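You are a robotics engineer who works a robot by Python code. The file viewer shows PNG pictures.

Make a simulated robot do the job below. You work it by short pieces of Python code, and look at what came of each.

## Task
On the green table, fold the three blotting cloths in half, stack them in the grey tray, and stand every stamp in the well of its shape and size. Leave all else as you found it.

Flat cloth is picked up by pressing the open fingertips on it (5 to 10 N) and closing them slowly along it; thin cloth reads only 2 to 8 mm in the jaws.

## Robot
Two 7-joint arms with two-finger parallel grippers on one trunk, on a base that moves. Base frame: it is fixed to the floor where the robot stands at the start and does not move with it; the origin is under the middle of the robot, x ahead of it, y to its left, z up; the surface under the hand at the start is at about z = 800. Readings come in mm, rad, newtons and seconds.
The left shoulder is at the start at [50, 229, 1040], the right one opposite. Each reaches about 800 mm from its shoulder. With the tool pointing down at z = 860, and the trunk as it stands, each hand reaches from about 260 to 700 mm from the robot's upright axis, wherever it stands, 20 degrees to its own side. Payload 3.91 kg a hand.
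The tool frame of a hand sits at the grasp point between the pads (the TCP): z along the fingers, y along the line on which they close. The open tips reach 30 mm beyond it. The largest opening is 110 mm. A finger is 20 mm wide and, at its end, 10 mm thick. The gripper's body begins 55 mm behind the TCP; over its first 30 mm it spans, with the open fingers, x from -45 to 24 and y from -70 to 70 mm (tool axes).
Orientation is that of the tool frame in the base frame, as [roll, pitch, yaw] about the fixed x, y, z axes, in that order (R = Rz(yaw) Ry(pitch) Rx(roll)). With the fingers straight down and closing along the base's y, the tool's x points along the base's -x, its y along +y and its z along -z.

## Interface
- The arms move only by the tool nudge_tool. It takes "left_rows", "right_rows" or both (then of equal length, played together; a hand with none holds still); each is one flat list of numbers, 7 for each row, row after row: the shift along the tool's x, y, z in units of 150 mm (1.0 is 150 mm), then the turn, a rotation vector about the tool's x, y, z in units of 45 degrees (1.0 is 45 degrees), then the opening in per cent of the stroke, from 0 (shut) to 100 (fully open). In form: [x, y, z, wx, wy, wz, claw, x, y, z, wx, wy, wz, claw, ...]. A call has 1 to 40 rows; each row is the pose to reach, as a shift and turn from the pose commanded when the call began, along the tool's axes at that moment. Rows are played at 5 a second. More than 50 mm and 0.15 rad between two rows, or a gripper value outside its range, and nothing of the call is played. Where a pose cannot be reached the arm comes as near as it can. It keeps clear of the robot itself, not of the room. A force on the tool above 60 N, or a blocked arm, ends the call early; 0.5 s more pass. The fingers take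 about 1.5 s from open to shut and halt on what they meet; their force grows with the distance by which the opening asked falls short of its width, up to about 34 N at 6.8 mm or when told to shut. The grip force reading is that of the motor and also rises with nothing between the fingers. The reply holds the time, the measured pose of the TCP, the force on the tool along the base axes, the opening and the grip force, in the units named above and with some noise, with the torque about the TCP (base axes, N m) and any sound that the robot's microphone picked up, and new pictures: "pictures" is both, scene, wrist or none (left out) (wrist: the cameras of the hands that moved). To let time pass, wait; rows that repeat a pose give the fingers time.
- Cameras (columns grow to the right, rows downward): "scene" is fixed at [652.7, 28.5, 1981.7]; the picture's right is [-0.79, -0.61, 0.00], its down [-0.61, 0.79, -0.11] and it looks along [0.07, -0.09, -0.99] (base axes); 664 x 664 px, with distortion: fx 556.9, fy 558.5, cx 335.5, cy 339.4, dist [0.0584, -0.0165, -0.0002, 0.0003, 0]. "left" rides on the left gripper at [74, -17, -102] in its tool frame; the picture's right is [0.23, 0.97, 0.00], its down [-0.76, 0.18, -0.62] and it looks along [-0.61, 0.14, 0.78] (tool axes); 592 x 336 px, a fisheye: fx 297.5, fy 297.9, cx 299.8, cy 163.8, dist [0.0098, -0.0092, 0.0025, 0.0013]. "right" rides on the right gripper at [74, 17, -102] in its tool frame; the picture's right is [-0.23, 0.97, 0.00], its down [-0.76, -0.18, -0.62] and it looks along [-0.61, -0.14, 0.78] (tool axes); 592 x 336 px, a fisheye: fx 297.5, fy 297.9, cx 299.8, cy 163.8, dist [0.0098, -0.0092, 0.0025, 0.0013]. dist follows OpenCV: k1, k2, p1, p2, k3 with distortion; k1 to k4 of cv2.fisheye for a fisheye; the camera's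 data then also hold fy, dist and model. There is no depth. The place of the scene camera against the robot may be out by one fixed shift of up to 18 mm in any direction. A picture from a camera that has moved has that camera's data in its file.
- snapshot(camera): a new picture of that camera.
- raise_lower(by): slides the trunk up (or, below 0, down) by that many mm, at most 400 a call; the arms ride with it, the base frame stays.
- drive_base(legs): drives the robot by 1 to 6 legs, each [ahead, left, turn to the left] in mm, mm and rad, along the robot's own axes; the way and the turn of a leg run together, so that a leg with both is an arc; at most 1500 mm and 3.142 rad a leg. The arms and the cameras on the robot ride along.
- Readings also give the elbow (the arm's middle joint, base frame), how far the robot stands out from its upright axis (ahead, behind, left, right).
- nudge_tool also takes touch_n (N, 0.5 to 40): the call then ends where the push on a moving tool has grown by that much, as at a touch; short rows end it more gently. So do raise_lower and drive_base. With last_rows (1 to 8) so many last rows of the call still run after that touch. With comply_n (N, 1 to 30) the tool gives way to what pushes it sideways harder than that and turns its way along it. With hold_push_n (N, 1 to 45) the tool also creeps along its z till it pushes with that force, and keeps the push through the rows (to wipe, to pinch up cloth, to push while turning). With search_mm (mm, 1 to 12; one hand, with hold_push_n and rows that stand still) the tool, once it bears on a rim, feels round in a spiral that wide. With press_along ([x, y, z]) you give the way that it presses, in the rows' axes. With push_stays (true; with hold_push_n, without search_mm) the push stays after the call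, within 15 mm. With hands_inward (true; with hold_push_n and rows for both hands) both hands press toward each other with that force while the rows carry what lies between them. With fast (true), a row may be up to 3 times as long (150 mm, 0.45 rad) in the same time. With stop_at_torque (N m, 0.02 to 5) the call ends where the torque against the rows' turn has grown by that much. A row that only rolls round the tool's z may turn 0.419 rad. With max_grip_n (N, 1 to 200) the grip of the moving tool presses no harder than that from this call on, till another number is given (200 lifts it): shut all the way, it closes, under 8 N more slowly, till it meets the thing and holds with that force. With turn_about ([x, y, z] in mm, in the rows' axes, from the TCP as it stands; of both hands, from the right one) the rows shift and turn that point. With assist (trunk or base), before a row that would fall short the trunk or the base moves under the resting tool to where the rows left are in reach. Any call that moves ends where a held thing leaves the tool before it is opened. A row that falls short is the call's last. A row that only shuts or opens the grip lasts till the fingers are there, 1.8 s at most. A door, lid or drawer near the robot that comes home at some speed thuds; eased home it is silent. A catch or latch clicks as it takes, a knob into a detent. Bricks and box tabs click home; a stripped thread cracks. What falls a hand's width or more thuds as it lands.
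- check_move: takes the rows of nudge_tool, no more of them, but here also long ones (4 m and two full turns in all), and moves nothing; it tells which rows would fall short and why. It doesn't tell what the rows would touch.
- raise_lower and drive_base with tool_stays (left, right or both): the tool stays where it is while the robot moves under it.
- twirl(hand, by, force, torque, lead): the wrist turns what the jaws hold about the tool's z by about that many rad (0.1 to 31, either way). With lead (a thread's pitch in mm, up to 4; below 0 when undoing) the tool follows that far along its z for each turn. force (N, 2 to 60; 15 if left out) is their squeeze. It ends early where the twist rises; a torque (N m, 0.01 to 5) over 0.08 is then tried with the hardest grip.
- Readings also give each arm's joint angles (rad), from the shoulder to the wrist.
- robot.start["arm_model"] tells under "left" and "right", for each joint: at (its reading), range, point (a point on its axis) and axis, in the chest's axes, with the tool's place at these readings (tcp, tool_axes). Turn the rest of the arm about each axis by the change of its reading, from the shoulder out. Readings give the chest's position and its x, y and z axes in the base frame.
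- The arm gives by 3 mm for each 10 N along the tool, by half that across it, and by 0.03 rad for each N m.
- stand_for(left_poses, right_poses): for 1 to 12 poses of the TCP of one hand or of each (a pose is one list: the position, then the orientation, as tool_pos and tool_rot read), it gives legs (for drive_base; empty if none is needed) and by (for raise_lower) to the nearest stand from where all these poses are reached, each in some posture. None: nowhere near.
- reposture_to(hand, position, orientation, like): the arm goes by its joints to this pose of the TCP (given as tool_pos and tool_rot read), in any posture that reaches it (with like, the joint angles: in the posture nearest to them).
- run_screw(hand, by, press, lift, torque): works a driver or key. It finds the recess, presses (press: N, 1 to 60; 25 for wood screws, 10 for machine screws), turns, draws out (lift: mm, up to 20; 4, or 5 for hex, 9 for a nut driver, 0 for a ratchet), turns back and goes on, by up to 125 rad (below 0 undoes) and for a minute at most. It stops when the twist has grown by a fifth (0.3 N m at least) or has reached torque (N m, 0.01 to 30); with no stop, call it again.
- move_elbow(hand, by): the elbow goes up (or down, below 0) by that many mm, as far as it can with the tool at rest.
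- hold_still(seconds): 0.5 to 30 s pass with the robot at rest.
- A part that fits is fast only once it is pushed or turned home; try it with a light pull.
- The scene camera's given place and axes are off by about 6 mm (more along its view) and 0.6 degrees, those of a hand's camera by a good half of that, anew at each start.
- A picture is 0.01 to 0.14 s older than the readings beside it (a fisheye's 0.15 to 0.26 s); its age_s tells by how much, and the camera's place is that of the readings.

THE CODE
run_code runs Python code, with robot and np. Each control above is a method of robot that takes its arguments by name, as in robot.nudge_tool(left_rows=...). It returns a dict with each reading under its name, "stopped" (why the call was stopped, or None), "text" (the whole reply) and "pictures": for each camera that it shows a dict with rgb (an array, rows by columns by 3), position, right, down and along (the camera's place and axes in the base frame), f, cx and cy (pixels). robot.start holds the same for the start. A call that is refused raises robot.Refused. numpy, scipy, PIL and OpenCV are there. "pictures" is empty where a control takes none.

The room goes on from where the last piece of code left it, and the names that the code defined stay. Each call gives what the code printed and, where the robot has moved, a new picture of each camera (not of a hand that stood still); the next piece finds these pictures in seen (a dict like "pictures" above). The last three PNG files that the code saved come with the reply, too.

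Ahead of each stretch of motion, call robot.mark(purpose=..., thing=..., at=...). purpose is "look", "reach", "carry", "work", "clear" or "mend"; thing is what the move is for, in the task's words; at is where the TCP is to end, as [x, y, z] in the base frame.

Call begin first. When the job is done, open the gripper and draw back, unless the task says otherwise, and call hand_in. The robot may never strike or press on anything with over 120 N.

Request:
begin()

```text
The code runs in /workdir/runs/start0.
time: 0.0
left_tool_pos: [471.4, 84.9, 951.4]
left_tool_rot: [3.14, 0.002, 3.138]
left_wrist_force: [0.0, 0.0, 0.0]
left_ft_torque: [0.0, 0.0, 0.0]
left_width: 110.0
left_grasp_force: 0.1
left_joint angles: [1.768, 0.456, -1.517, 1.587, 1.749, -1.707, 1.145]
left_elbow: [332.0, 347.0, 1097.0]
right_tool_pos: [514.4, -264.3, 999.1]
right_tool_rot: [3.141, -0.002, -3.137]
right_wrist_force: [0.0, 0.0, 0.0]
right_ft_torque: [0.0, 0.0, 0.0]
right_width: 110.0
right_grasp_force: 0.1
right_joint angles: [2.053, 0.75, -1.84, 1.417, -1.237, 1.693, -2.508]
right_elbow: [265.1, -426.0, 1147.0]
trunk travel left (down, up): [-260.0, 243.0]
robot x, y, heading: [4.4, 4.0, 0.001]
stands out: [560.0, 300.0, 410.0, 490.0]
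chest position: [-0.1, 0.1, 1040.2]
chest axes: [[1.0, 0.0, 0.0], [0.0, 1.0, 0.0], [0.0, 0.0, 1.0]]
at 0 s; pictures: scene, right, left
```

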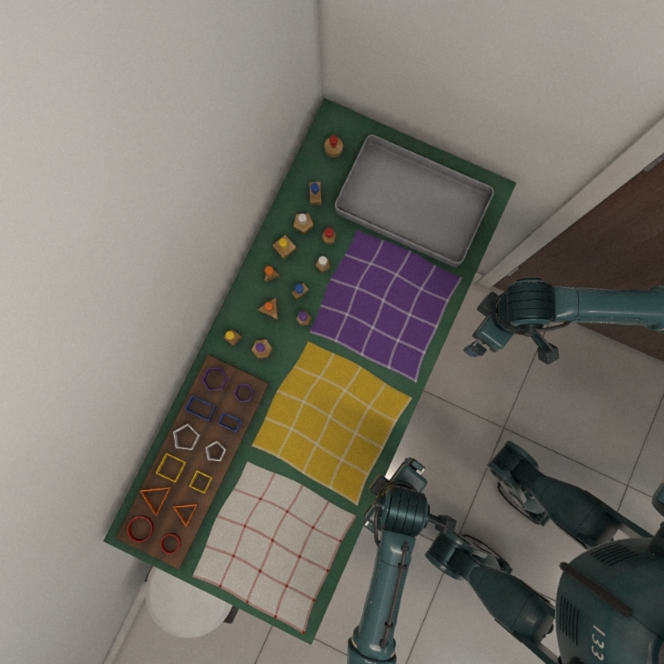

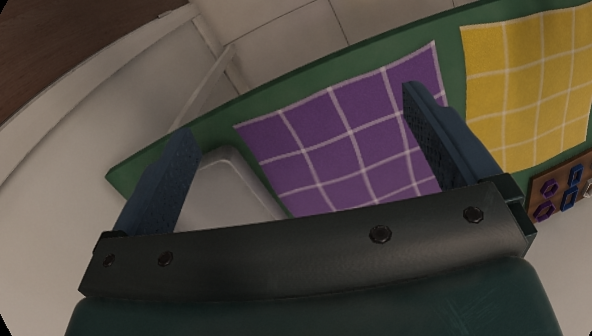

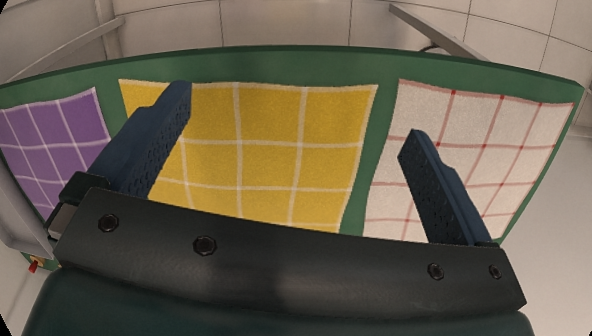

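```python
import numpy as np, cv2, json
from PIL import Image
s=robot.start
for k,v in s.items():
    if k=='pictures':
        for c,p in v.items():
            print(c,{kk:(vv if kk!='rgb' else vv.shape) for kk,vv in p.items()})
    else: print(k,v)
im=s['pictures']['scene']['rgb']
Image.fromarray(im[80:380,190:400]).resize((210*5,300*5),Image.BICUBIC).save('a.png')
Image.fromarray(im[330:600,90:300]).resize((210*5,270*5),Image.BICUBIC).save('b.png')
Image.fromarray(im).resize((1328,1328),Image.BICUBIC).save('c.png')
```

```text
stopped None
text time: 0.0
left_tool_pos: [471.4, 84.9, 951.4]
left_tool_rot: [3.14, 0.002, 3.138]
left_wrist_force: [0.0, 0.0, 0.0]
left_ft_torque: [0.0, 0.0, 0.0]
left_width: 110.0
left_grasp_force: 0.1
left_joint angles: [1.768, 0.456, -1.517, 1.587, 1.749, -1.707, 1.145]
left_elbow: [332.0, 347.0, 1097.0]
right_tool_pos: [514.4, -264.3, 999.1]
right_tool_rot: [3.141, -0.002, -3.137]
right_wrist_force: [0.0, 0.0, 0.0]
right_ft_torque: [0.0, 0.0, 0.0]
right_width: 110.0
right_grasp_force: 0.1
right_joint angles: [2.053, 0.75, -1.84, 1.417, -1.237, 1.693, -2.508]
right_elbow: [265.1, -426.0, 1147.0]
trunk travel left (down, up): [-260.0, 243.0]
robot x, y, heading: [4.4, 4.0, 0.001]
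stands out: [560.0, 300.0, 410.0, 490.0]
chest position: [-0.1, 0.1, 1040.2]
chest axes: [[1.0, 0.0, 0.0], [0.0, 1.0, 0.0], [0.0, 0.0, 1.0]]
time 0.0
left_tool_pos [471.4, 84.9, 951.4]
left_tool_rot [3.14, 0.002, 3.138]
left_wrist_force [0.0, 0.0, 0.0]
left_ft_torque [0.0, 0.0, 0.0]
left_width 110.0
left_grasp_force 0.1
left_joint angles [1.768, 0.456, -1.517, 1.587, 1.749, -1.707, 1.145]
left_elbow [332.0, 347.0, 1097.0]
right_tool_pos [514.4, -264.3, 999.1]
right_tool_rot [3.141, -0.002, -3.137]
right_wrist_force [0.0, 0.0, 0.0]
right_ft_torque [0.0, 0.0, 0.0]
right_width 110.0
right_grasp_force 0.1
right_joint angles [2.053, 0.75, -1.84, 1.417, -1.237, 1.693, -2.508]
right_elbow [265.1, -426.0, 1147.0]
trunk travel left (down, up) [-260.0, 243.0]
robot x, y, heading [4.4, 4.0, 0.001]
stands out [560.0, 300.0, 410.0, 490.0]
chest position [-0.1, 0.1, 1040.2]
chest axes [[1.0, 0.0, 0.0], [0.0, 1.0, 0.0], [0.0, 0.0, 1.0]]
scene {'position': array([ 652.7,   28.5, 1981.7]), 'right': array([-0.7922, -0.6103,  0.    ]), 'down': array([-0.6064,  0.7872, -0.1119]), 'along': array([ 0.0683, -0.0887, -0.9937]), 'f': 556.9, 'cx': 335.5, 'cy': 339.4, 'fy': 558.5, 'dist': array([ 0.0584, -0.0165, -0.0002,  0.0003,  0.    ]), 'model': 'radial', 'age_s': 0.091, 'rgb': (664, 664, 3)}
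right {'position': array([ 441.4, -247.1, 1101.2]), 'right': array([ 2.195e-01,  9.756e-01, -6.000e-04]), 'down': array([ 0.7628, -0.1712,  0.6236]), 'along': array([ 0.6083, -0.1373, -0.7818]), 'f': 297.5, 'cx': 299.8, 'cy': 163.8, 'fy': 297.9, 'dist': array([ 0.0098, -0.0092,  0.0025,  0.0013]), 'model': 'fisheye', 'age_s': 0.212, 'rgb': (336, 592, 3)}
left {'position': array([ 396.8,   67.3, 1054.2]), 'right': array([-2.253e-01,  9.743e-01, -2.000e-04]), 'down': array([0.7603, 0.1759, 0.6253]), 'along': array([ 0.6092,  0.1407, -0.7804]), 'f': 297.5, 'cx': 299.8, 'cy': 163.8, 'fy': 297.9, 'dist': array([ 0.0098, -0.0092,  0.0025,  0.0013]), 'model': 'fisheye', 'age_s': 0.171, 'rgb': (336, 592, 3)}
arm_model {'left': {'at': [1.76715, 0.45501, -1.51739, 1.58616, 1.74934, -1.70711, 1.14406], 'range': [[-1.15192, 2.96706], [-0.40143, 2.56563], [-2.56563, 2.56563], [0.03491, 2.51327], [-2.86234, 2.86234], [-2.00713, 2.00713], [-3.00197, 3.00197]], 'point': [[50.0, 164.6, 0.0], [50.0, 229.0, 0.0], [131.9, 269.9, 16.3], [331.5, 347.3, 57.1], [388.3, 269.1, 73.7], [471.2, 84.7, 101.3], [471.2, 84.8, 46.3]], 'axis': [[0.0, -1.0, 0.0], [-0.1952, 0.0, 0.9808], [-0.881, -0.4395, -0.1753], [0.2179, -0.048, -0.9748], [-0.4064, 0.9036, -0.1354], [-0.9119, -0.4104, -0.0015], [-0.0012, -0.0011, 1.0]], 'slides': [False, False, False, False, False, False, False], 'tcp': [471.4, 84.9, -88.7], 'tool_axes': [[-1.0, 0.0038, -0.0012], [0.0038, 1.0, 0.0011], [0.0012, 0.0011, -1.0]]}, 'right': {'at': [2.05233, 0.75067, -1.8394, 1.41686, -1.23761, 1.69245, -2.50874], 'range': [[-1.15192, 2.96706], [-0.40143, 2.56563], [-2.56563, 2.56563], [0.03491, 2.51327], [-2.86234, 2.86234], [-2.00713, 2.00713], [-3.00197, 3.00197]], 'point': [[50.0, -164.6, 0.0], [50.0, -229.0, 0.0], [110.3, -292.4, 31.5],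 [265.0, -426.4, 106.4], [352.2, -385.2, 124.4], [514.7, -264.4, 149.0], [514.7, -264.4, 94.0]], 'axis': [[0.0, -1.0, 0.0], [0.4631, 0.0, -0.8863], [0.648, -0.6822, 0.3386], [-0.286, 0.1941, 0.9384], [0.7969, 0.592, 0.1204], [-0.5964, 0.8027, 0.0008], [-0.0012, 0.0001, -1.0]], 'slides': [False, False, False, False, False, False, False], 'tcp': [514.5, -264.4, -41.0], 'tool_axes': [[-1.0, -0.0061, 0.0012], [-0.0061, 1.0, 0.0001], [-0.0012, 0.0001, -1.0]]}}
at 0 s; pictures: a.png, b.png, c.png
```

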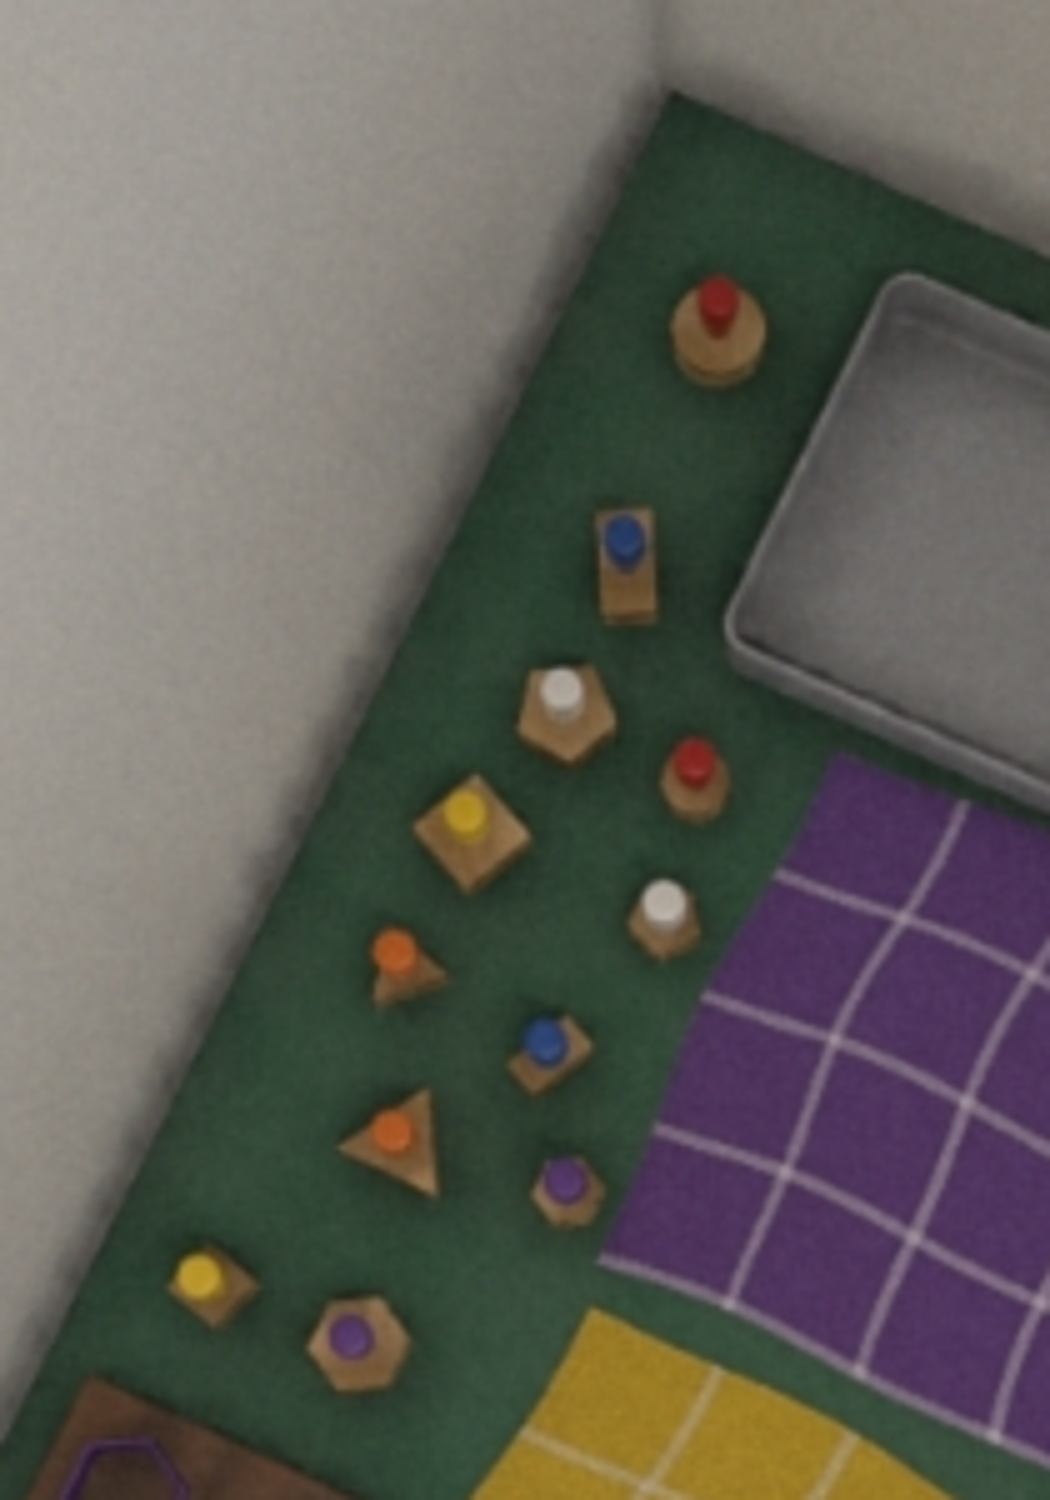

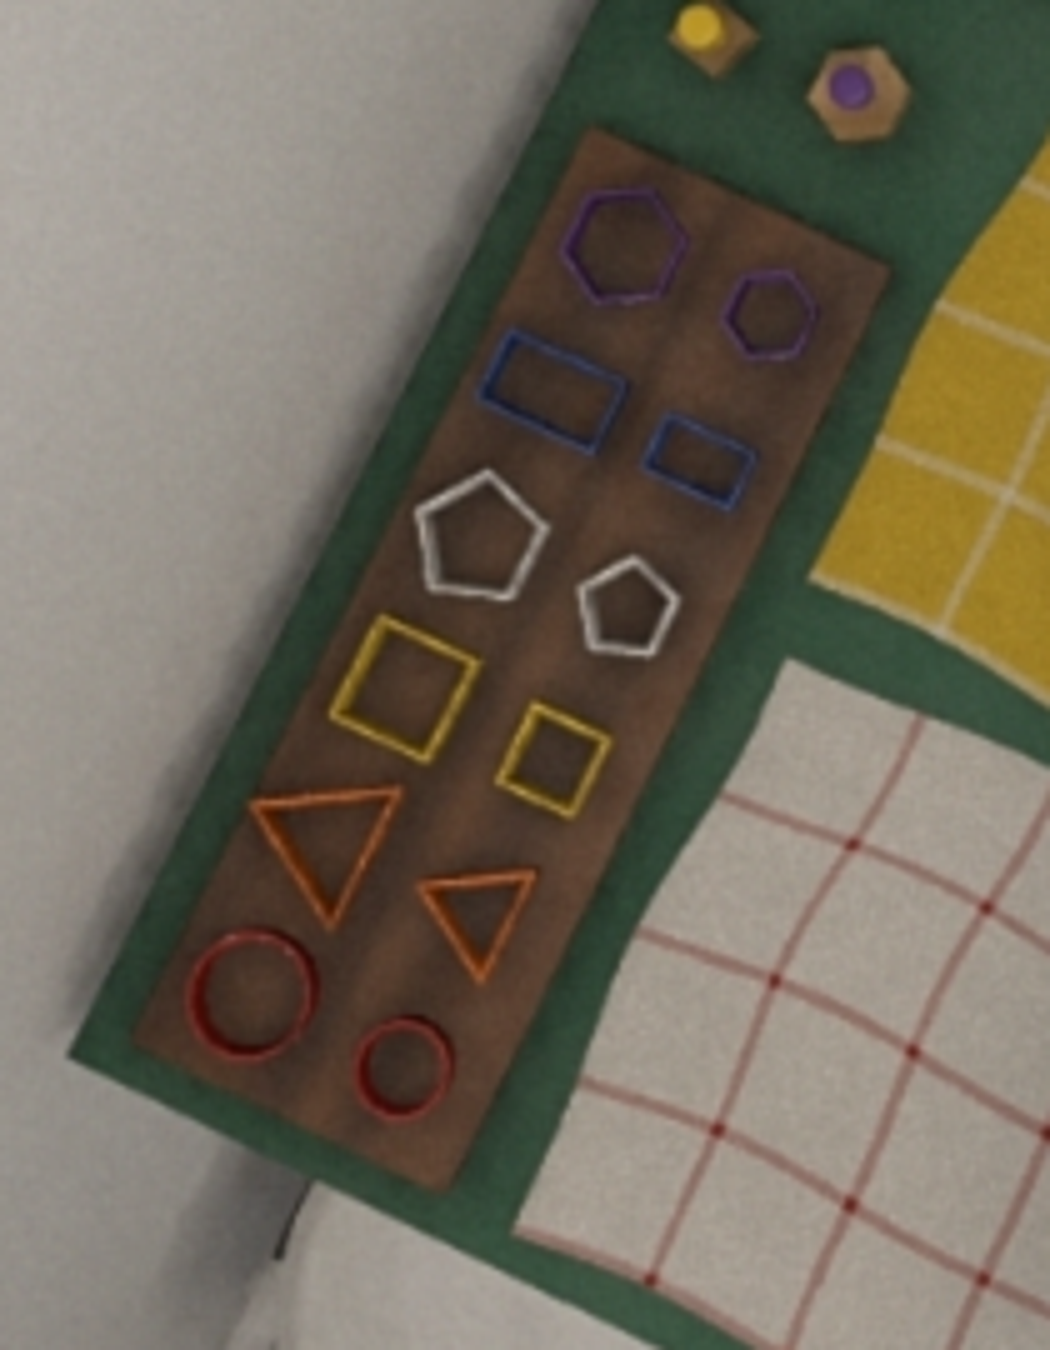

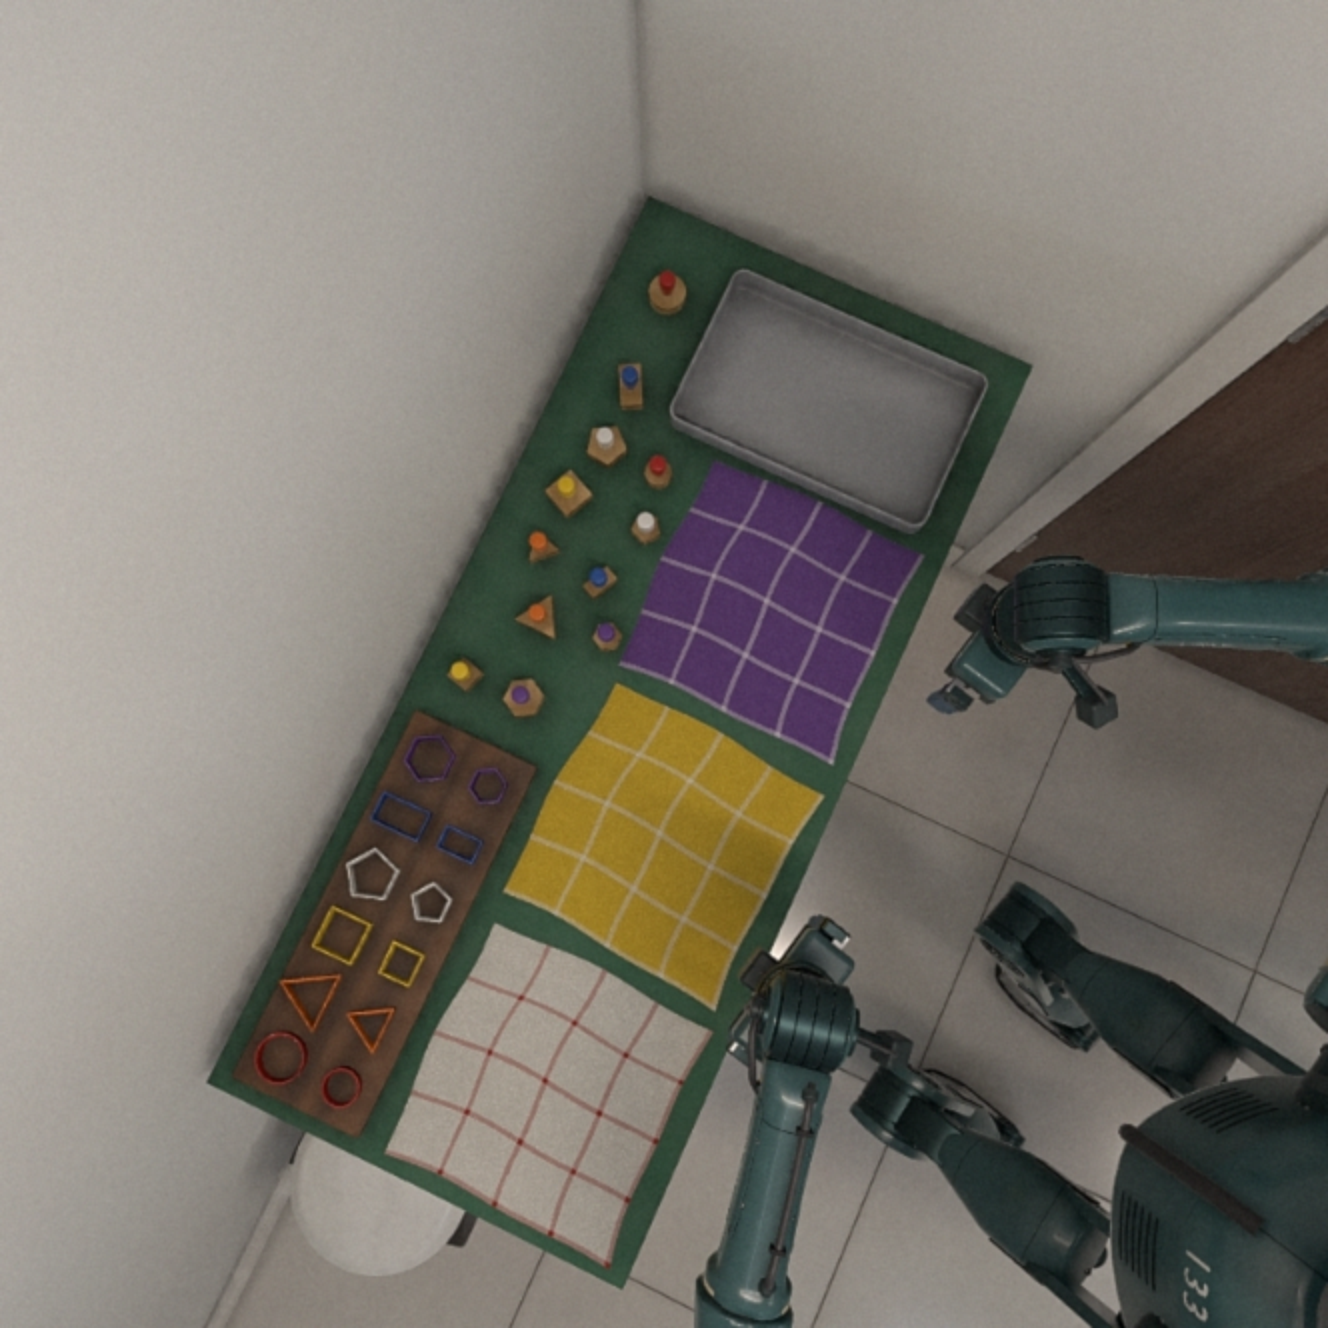

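```python
from scipy.spatial.transform import Rotation as Rot
def proj(cam,P):
    P=np.asarray(P,float); sh=P.shape[:-1]; P=P.reshape(-1,3)-cam['position']
    R=np.array([cam['right'],cam['down'],cam['along']]); 
    Q=P@R.T
    d=cam['dist']
    if cam['model']=='fisheye':
        r=np.hypot(Q[:,0],Q[:,1]); th=np.arctan2(r,Q[:,2])
        thd=th*(1+d[0]*th**2+d[1]*th**4+d[2]*th**6+d[3]*th**8)
        s=thd/np.maximum(r,1e-9); x=Q[:,0]*s; y=Q[:,1]*s
    else:
        a=Q[:,0]/Q[:,2]; b=Q[:,1]/Q[:,2]; r2=a*a+b*b
        k=1+d[0]*r2+d[1]*r2**2+d[4]*r2**3
        x=a*k+2*d[2]*a*b+d[3]*(r2+2*a*a); y=b*k+d[2]*(r2+2*b*b)+2*d[3]*a*b
    return np.stack([x*cam['f']+cam['cx'],y*cam['fy']+cam['cy']],-1).reshape(sh+(2,))
def ray(cam,uv):
    uv=np.asarray(uv,float).reshape(-1,2)
    x=(uv[:,0]-cam['cx'])/cam['f']; y=(uv[:,1]-cam['cy'])/cam['fy']; d=cam['dist']
    if cam['model']=='fisheye':
        thd=np.hypot(x,y); th=thd.copy()
        for _ in range(20): th=thd/(1+d[0]*th**2+d[1]*th**4+d[2]*th**6+d[3]*th**8)
        s=np.sin(th)/np.maximum(thd,1e-9); Q=np.stack([x*s,y*s,np.cos(th)],-1)
    else:
        a,b=x.copy(),y.copy()
        for _ in range(20):
            r2=a*a+b*b; k=1+d[0]*r2+d[1]*r2**2+d[4]*r2**3
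            a=(x-2*d[2]*a*b-d[3]*(r2+2*a*a))/k; b=(y-d[2]*(r2+2*b*b)-2*d[3]*a*b)/k
        Q=np.stack([a,b,np.ones_like(a)],-1)
    R=np.array([cam['right'],cam['down'],cam['along']])
    D=Q@R
    return D/np.linalg.norm(D,axis=1,keepdims=True)
def hit(cam,uv,z):
    D=ray(cam,uv); t=(z-cam['position'][2])/D[:,2]
    return np.squeeze(cam['position']+D*t[:,None])
def avgsnap(camera,n=8):
    acc=[]
    for i in range(n):
        r=robot.snapshot(camera=camera); p=r['pictures'][camera]; acc.append(p['rgb'].astype(np.float32))
    p=dict(p); p['rgb']=np.mean(acc,0); return p
SC0=avgsnap('scene',16)
print(robot.snapshot(camera='scene')['text'])
corners=np.array([[650,197],[1032,366],[622,1288],[208,1081]])/2-0.25
C=hit(SC0,corners,800); print(C)
for i in range(4):
    d=C[(i+1)%4]-C[i]; print(np.linalg.norm(d),np.degrees(np.arctan2(d[1],d[0])))
def ortho(cam,x0,x1,y0,y1,z,s=1.0,grid=None):
    # image: up=+x, left=+y
    xs=np.arange(x1,x0,-1/s); ys=np.arange(y1,y0,-1/s)
    X,Y=np.meshgrid(xs,ys,indexing='ij')
    uv=proj(cam,np.stack([X,Y,np.full_like(X,z)],-1)).astype(np.float32)
    im=cv2.remap(np.asarray(cam['rgb'],np.float32),uv[...,0],uv[...,1],cv2.INTER_CUBIC)
    im=np.clip(im,0,255).astype(np.uint8)
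    if grid:
        im=np.ascontiguousarray(im)
        for x in np.arange(np.ceil(x0/grid)*grid,x1,grid):
            r=int(round((x1-x)*s)); cv2.line(im,(0,r),(12,r),(0,255,255),1); cv2.putText(im,str(int(x)),(14,r+4),0,0.4,(0,255,255),1)
        for y in np.arange(np.ceil(y0/grid)*grid,y1,grid):
            c=int(round((y1-y)*s)); cv2.line(im,(c,0),(c,12),(0,255,255),1); cv2.putText(im,str(int(y)),(c-12,24),0,0.4,(0,255,255),1)
        for x in np.arange(np.ceil(x0/grid)*grid,x1,grid):
            for y in np.arange(np.ceil(y0/grid)*grid,y1,grid):
                cv2.circle(im,(int(round((y1-y)*s)),int(round((x1-x)*s))),1,(0,255,255),-1)
    return im
Image.fromarray(ortho(SC0,100,1250,-800,700,800,1.0,100)).save('a.png')
```

```text
taken
[[1080.74196789 -487.9819853   800.        ]
 [ 631.67675123 -588.62189042  800.        ]
 [ 403.23181277  432.90279121  800.        ]
 [ 856.53128703  532.07857008  800.        ]]
460.2042582572841 -167.3681740725496
1046.756784115128 102.60572211906184
464.02181896554646 12.341079854145955
1044.4108224525962 -77.60343862067666
at 0 s; pictures: a.png
```

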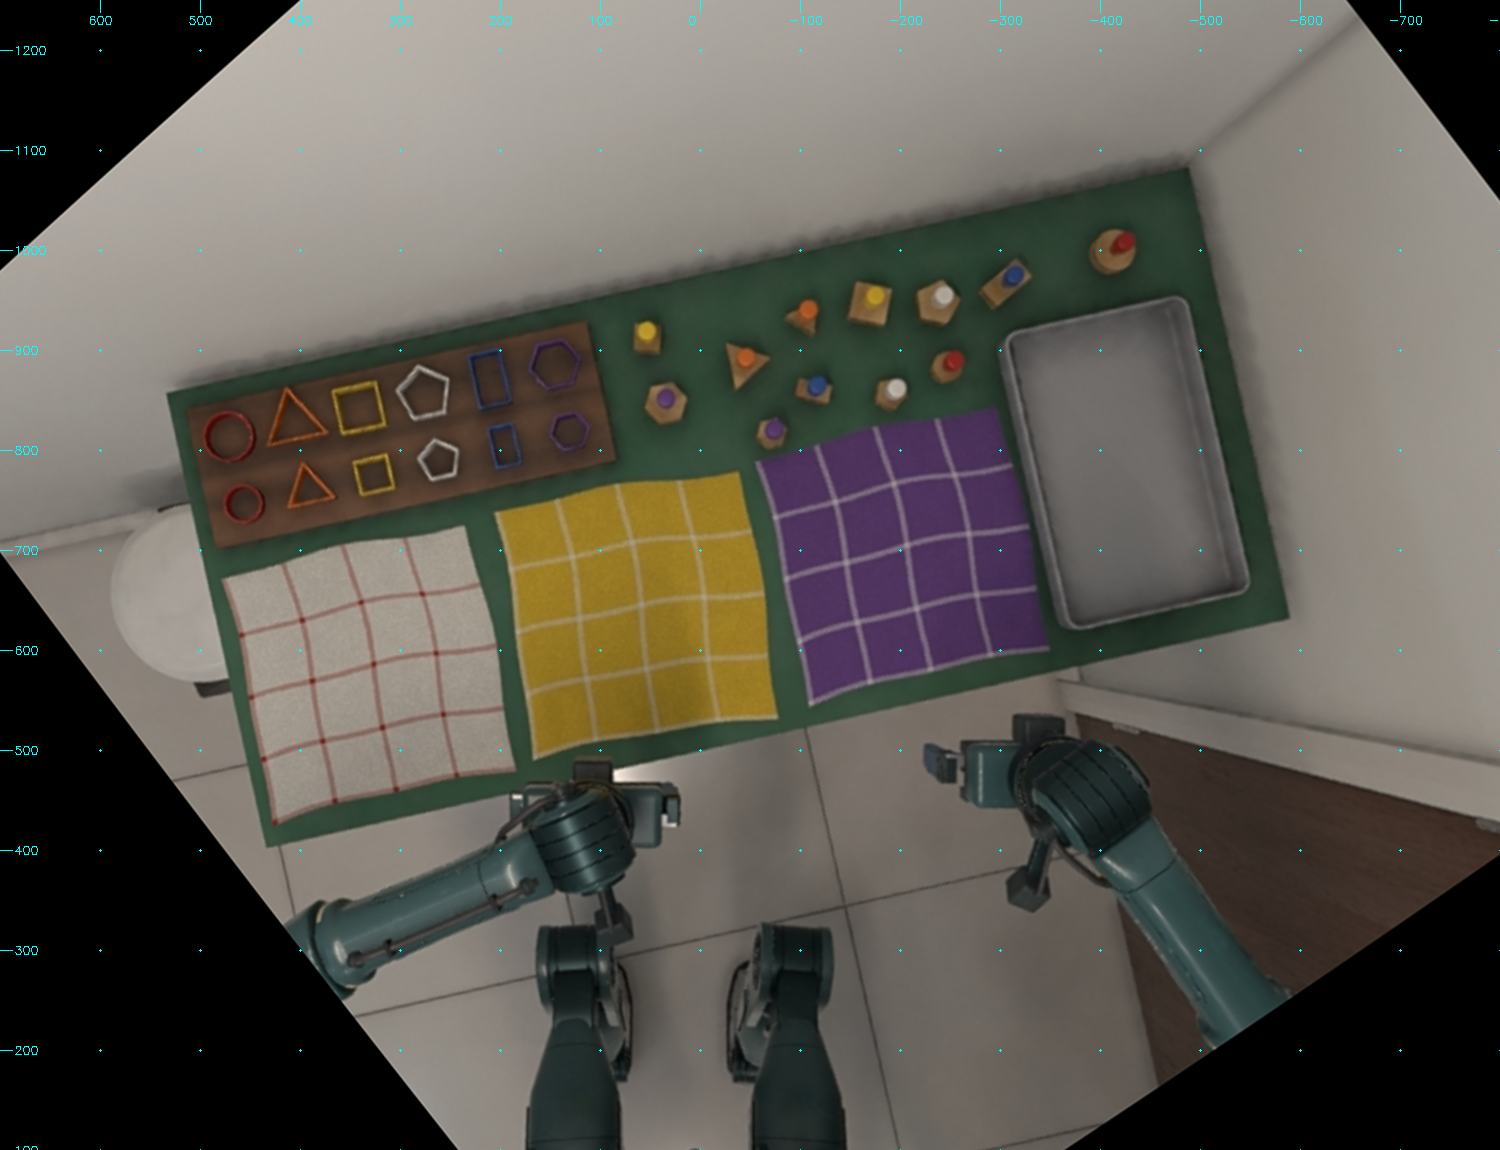

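```python
L0=avgsnap('left',12); R0=avgsnap('right',12)
def sv(name,im,k=1,gamma=1.0):
    im=np.clip(np.asarray(im,np.float32),0,255)
    if gamma!=1: im=255*(im/255)**gamma
    im=cv2.resize(im,None,fx=k,fy=k,interpolation=cv2.INTER_CUBIC) if k!=1 else im
    Image.fromarray(np.clip(im,0,255).astype(np.uint8)).save(name)
sv('a.png',L0['rgb'],3,0.8); sv('b.png',R0['rgb'],3,0.8)
a=ortho(L0,350,950,-450,550,800,1.0,100); b=ortho(R0,350,950,-450,550,800,1.0,100); c=ortho(SC0,350,950,-450,550,800,1.0,100)
sv('c.png',np.vstack([np.hstack([a,b]),np.hstack([c,(a*0.5+c*0.5)])]),1,0.8)
print(hit(SC0,[[110,655],[135,600],[300,650],[480,285],[664,365]],0))
```

```text
[[ 7.40855867e+02  1.13217269e+03  2.27373675e-13]
 [ 7.86511275e+02  9.54731273e+02  2.27373675e-13]
 [ 2.50895104e+02  7.43454359e+02  0.00000000e+00]
 [ 4.96404576e+02 -6.22038158e+02  2.27373675e-13]
 [-1.76536700e+02 -7.78519662e+02  0.00000000e+00]]
at 0 s; pictures: a.png, b.png, c.png
```

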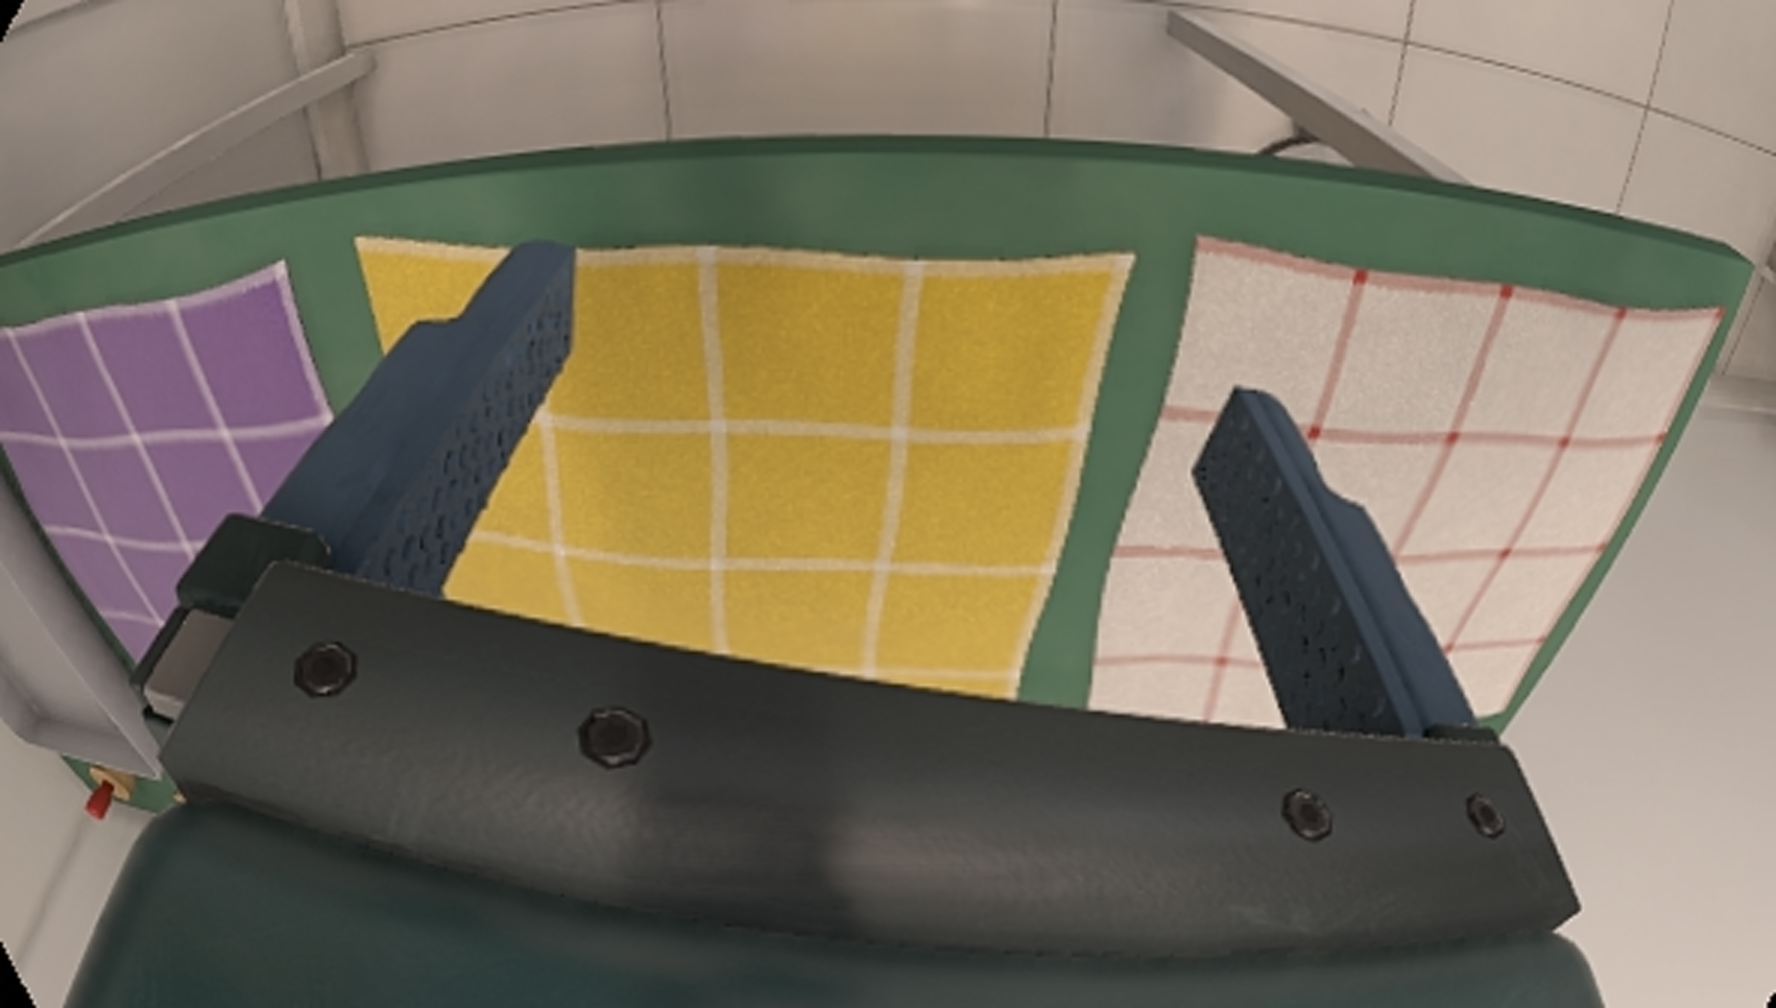

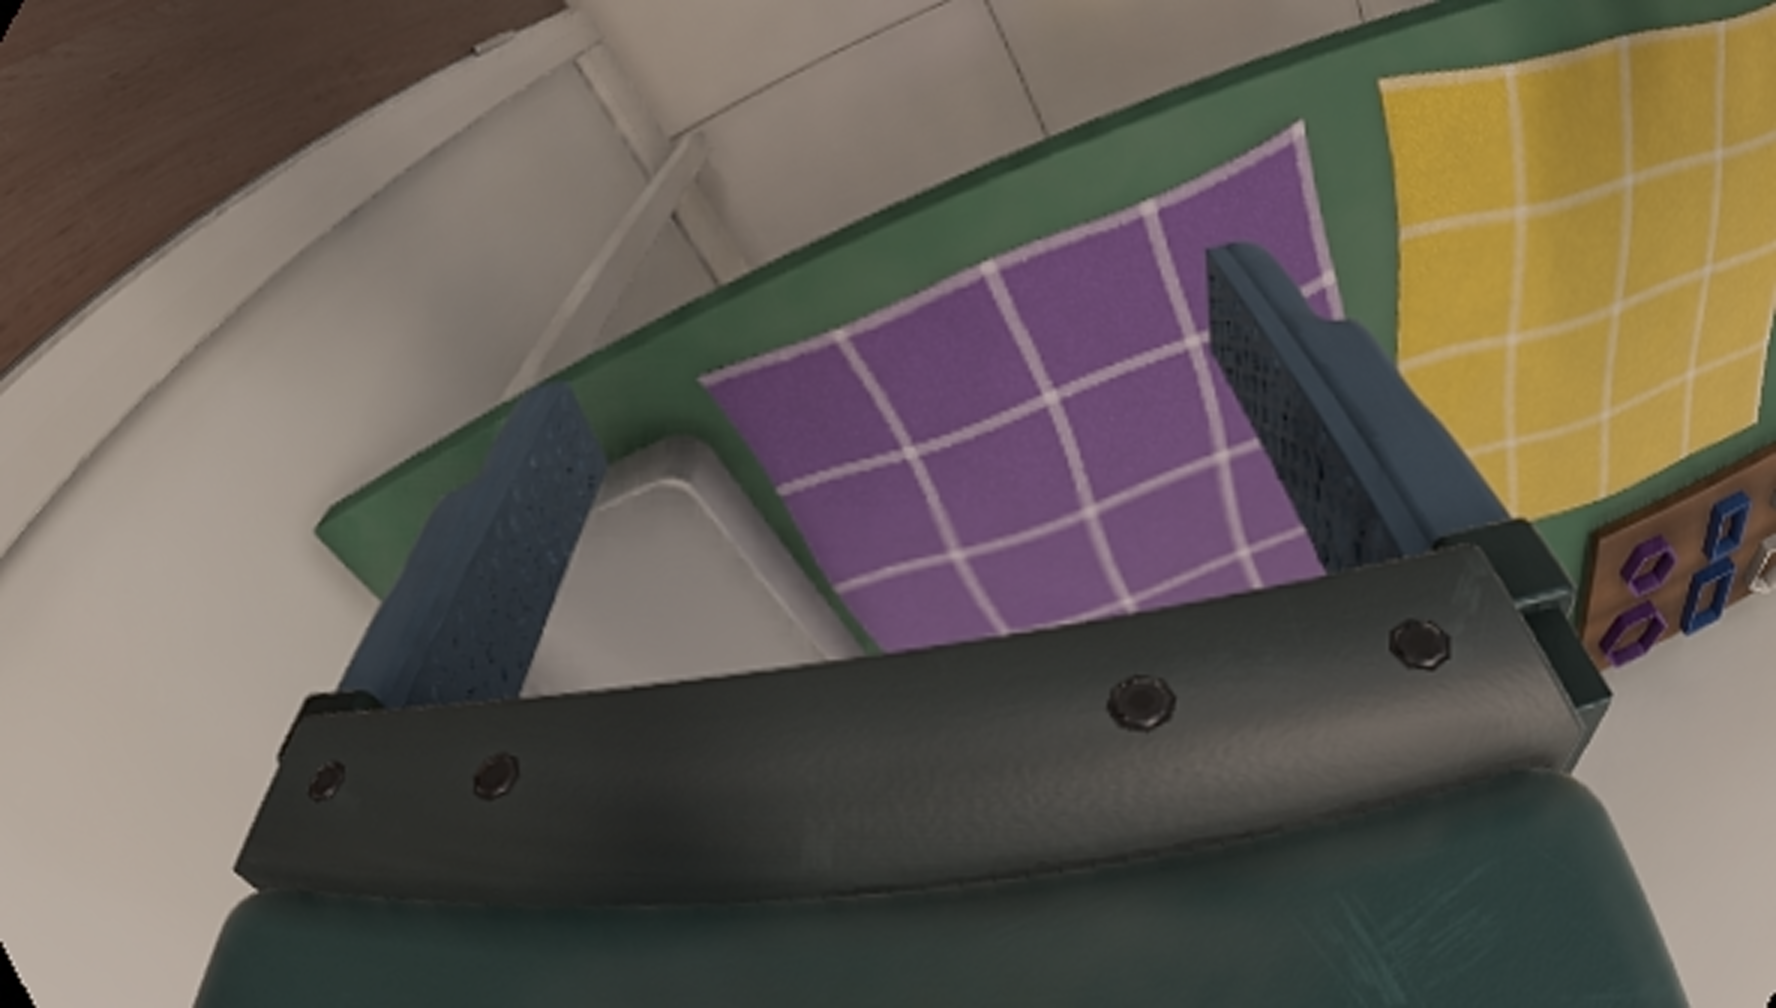

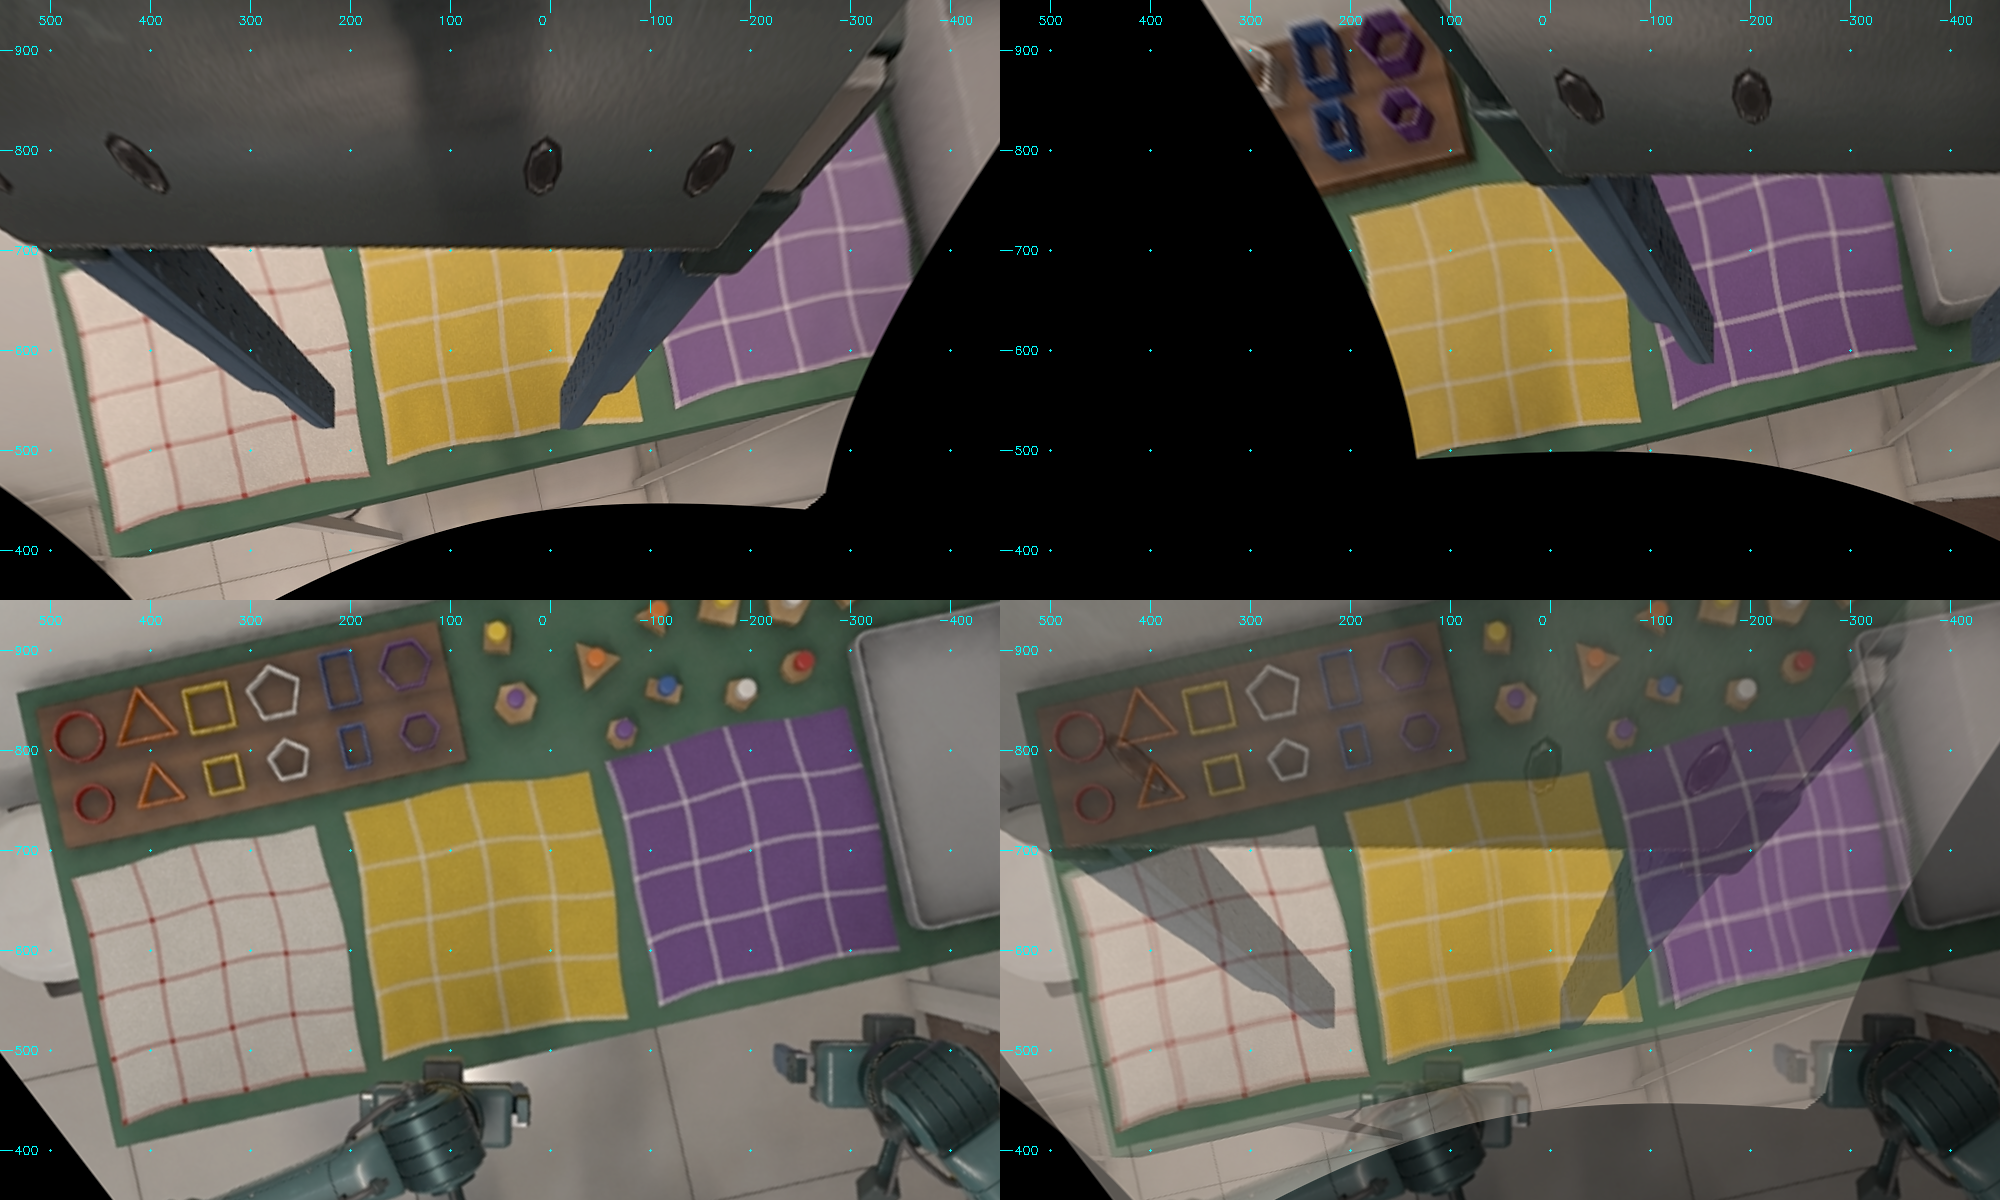

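```python
# crossings in scene ortho (x,y)
def ortho_patch(cam,c,z,h=16,s=2):
    return ortho(cam,c[0]-h,c[0]+h,c[1]-h,c[1]+h,z,s).astype(np.float32)
pts=[]
for (col,row) in [(302,620),(361,602),(423,593),(312,680),(374,663),(436,652),(323,741),(382,727),(443,714),(573,555),(635,542),(695,538),(579,617),(642,604),(704,597),(587,679),(648,666),(708,659),(835,501),(895,483),(954,476),(846,562),(907,545),(968,534),(857,622),(917,608),(977,594)]:
    pts.append((1250-row,700-col))
def match(camA,camB,c,z,off=(0,0),h=14,sr=22,s=2):
    T=ortho_patch(camA,c,z,h,s).mean(2); 
    I=ortho_patch(camB,(c[0]+off[0],c[1]+off[1]),z,h+sr,s).mean(2)
    r=cv2.matchTemplate(cv2.GaussianBlur(I,(0,0),1.5),T,cv2.TM_CCOEFF_NORMED); i,j=np.unravel_index(r.argmax(),r.shape)
    return np.array([c[0]+off[0]-(i/s-sr),c[1]+off[1]-(j/s-sr)]),r.max()
obs=[]
for c in pts:
    l,sl=match(SC0,L0,c,800,(0,-5)); r,sr=match(SC0,R0,c,800,(0,-10))
    print(c,np.round(l-c,1),round(sl,2),np.round(r-c,1),round(sr,2))
    obs.append((c,l if sl>0.85 else None,r if sr>0.85 else None))
```

```text
(630, 398) [-22.   1.] 0.69 [22. 12.] 0.0
(648, 339) [8. 9.] 0.49 [22. 12.] 0.0
(657, 277) [2.  0.5] 0.96 [22. 12.] 0.0
(570, 388) [-2.  5.] 0.98 [22. 12.] 0.0
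(587, 326) [ 22. -27.] 0.18 [22. 12.] 0.0
(598, 264) [20.5 16.5] 0.27 [22. 12.] 0.0
(509, 377) [-4.5  4.5] 0.99 [22. 12.] 0.0
(523, 318) [-4.  2.] 0.99 [22. 12.] 0.0
(536, 257) [-6.5 17. ] 0.58 [22. 12.] 0.0
(695, 127) [-22.  -10.5] 0.67 [-4.5 -9.5] 0.99
(708, 65) [-22. -14.] 0.59 [ -3.5 -10. ] 0.98
(712, 5) [-16. -16.] 0.39 [ -2.5 -10.5] 0.99
(633, 121) [ 1.  -6.5] 0.99 [ -4.5 -10. ] 0.98
(646, 58) [ 1.5 -9. ] 0.98 [ -4.  -10.5] 0.99
(653, -4) [  2.  -11.5] 0.99 [ -3.  -11.5] 0.99
(571, 113) [-1.5 -6.5] 0.99 [ -5. -11.] 0.99
(584, 52) [-1.  -9.5] 0.98 [ -4.5 -11.5] 0.99
(591, -8) [-2.5 11.5] 0.62 [ -3.5 -12. ] 0.99
(749, -135) [  2. -13.] 0.28 [ -1. -12.] 0.99
(767, -195) [10.   7.5] 0.23 [-19.5 -18.5] 0.69
(774, -254) [-11. -27.] 0.63 [-19.5 -20. ] 0.7
(688, -146) [14.   2.5] 0.39 [ -1.5 -13. ] 0.99
(705, -207) [-17.  -22.5] 0.66 [ -0.5 -13.5] 0.99
(716, -268) [  4.5 -22.5] 0.98 [  0.5 -14.5] 0.99
(628, -157) [  1. -18.] 0.99 [ -2. -14.] 0.69
(642, -217) [  1.5 -20. ] 0.99 [ -1.  -14.5] 0.99
(656, -277) [  2.  -22.5] 0.99 [  0. -15.] 0.99
at 0 s; pictures: none, as the robot has not moved
```

```python
from scipy.optimize import least_squares
def pert(cam,dp,dr):
    c=dict(cam); Rr=Rot.from_rotvec(dr).as_matrix()
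    c['position']=cam['position']+dp
    for k in ('right','down','along'): c[k]=Rr@cam[k]
    return c
O=[]
for c,l,r in obs:
    if l is None and r is None: continue
    O.append((proj(SC0,[*c,800]),None if l is None else proj(L0,[*l,800]),None if r is None else proj(R0,[*r,800])))
def res(p):
    z=p[0]; S=pert(SC0,p[1:4],p[4:7]); Lc=pert(L0,p[7:10],p[10:13]); Rc=pert(R0,p[13:16],p[16:19])
    out=[]
    for s_,l,r in O:
        P=hit(S,s_,z)
        if l is not None: out+=list((hit(Lc,l,z)-P)[:2]/0.5)
        if r is not None: out+=list((hit(Rc,r,z)-P)[:2]/0.5)
    out+=list(p[1:4]/11)+list(p[4:7]/0.008)+list(p[7:10]/3)+list(p[10:13]/0.006)+list(p[13:16]/3)+list(p[16:19]/0.006)
    return np.array(out)
p0=np.zeros(19); p0[0]=800
f=least_squares(res,p0,x_scale=np.r_[1,[1]*3,[.002]*3,[1]*3,[.002]*3,[1]*3,[.002]*3]); np.set_printoptions(suppress=True,precision=4,linewidth=160)
print(f.x, np.sqrt(np.mean(f.fun**2)), np.sqrt(np.diag(np.linalg.inv(f.jac.T@f.jac))))
SCP=f.x[1:7].copy(); ZT=f.x[0]
def scam(p): return pert(p,SCP[:3],SCP[3:])
S=scam(SC0)
C=hit(S,corners,ZT); print(C)
for i in range(4):
    d=C[(i+1)%4]-C[i]; print(np.linalg.norm(d),np.degrees(np.arctan2(d[1],d[0])))
```

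```text
[805.4307  -3.4133  -4.6805  11.2598  -0.0049   0.0016   0.0056   2.1468  -2.4469  -3.5342  -0.0019   0.0009   0.0033  -1.8929   2.795    2.6967   0.0012
  -0.0016  -0.0041] 0.4386694401284799 [3.5136 6.9424 6.0741 8.2907 0.005  0.0057 0.0037 2.2297 2.5045 2.2234 0.0013 0.0026 0.0038 2.2314 2.5468 2.162  0.0021 0.0024 0.0037]
[[1081.1259 -499.4439  805.4307]
 [ 629.6863 -603.8874  805.4307]
 [ 394.8032  422.476   805.4307]
 [ 848.9731  524.0188  805.4307]]
463.3639335930054 -166.9734381321577
1052.8968959077533 102.89016224867856
465.38288004613344 12.602861991707513
1049.4621595807423 -77.21981522144277
at 0 s; pictures: none, as the robot has not moved
```

```python
TH=np.radians(12.8); T0=np.array([512.2,-90.7,0.]); RT=Rot.from_euler('z',TH).as_matrix()
def t2b(p): return np.asarray(p,float)@RT.T+T0
def b2t(p): return (np.asarray(p,float)-T0)@RT
def orthoT(cam,u0,u1,v0,v1,z,s=1.0,grid=None,gamma=0.8,raw=False):
    us=u1-np.arange(int(round((u1-u0)*s)))/s; vs=v1-np.arange(int(round((v1-v0)*s)))/s
    U,V=np.meshgrid(us,vs,indexing='ij')
    uv=proj(cam,t2b(np.stack([U,V,np.full_like(U,z)],-1))).astype(np.float32)
    im=cv2.remap(np.asarray(cam['rgb'],np.float32),uv[...,0],uv[...,1],cv2.INTER_CUBIC)
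    if raw: return im
    im=np.ascontiguousarray((255*(np.clip(im,0,255)/255)**gamma).astype(np.uint8))
    if grid:
        for x in np.arange(np.ceil(u0/grid)*grid,u1,grid):
            r=int(round((u1-x)*s)); cv2.putText(im,str(int(x)),(2,r+4),0,0.4,(0,255,255),1)
            for y in np.arange(np.ceil(v0/grid)*grid,v1,grid):
                cv2.circle(im,(int(round((v1-y)*s)),r),1,(0,255,255),-1)
        for y in np.arange(np.ceil(v0/grid)*grid,v1,grid):
            c=int(round((v1-y)*s)); cv2.putText(im,str(int(y)),(c-12,12),0,0.4,(0,255,255),1)
    return im
sv('a.png',orthoT(S,-50,500,-560,560,804,1.7,50))
sv('b.png',orthoT(S,-900,800,-900,1100,0,0.7,100))
print(b2t([0,0,0]), b2t(s['left_tool_pos']), b2t(s['right_tool_pos']), b2t(S['position']))
```

```text
[-479.3771  201.9232    0.    ] [ -0.8822 180.2754 951.4   ] [ -36.3155 -169.7733  999.1   ] [ 159.0516   81.3023 1992.9598]
at 0 s; pictures: a.png, b.png
```

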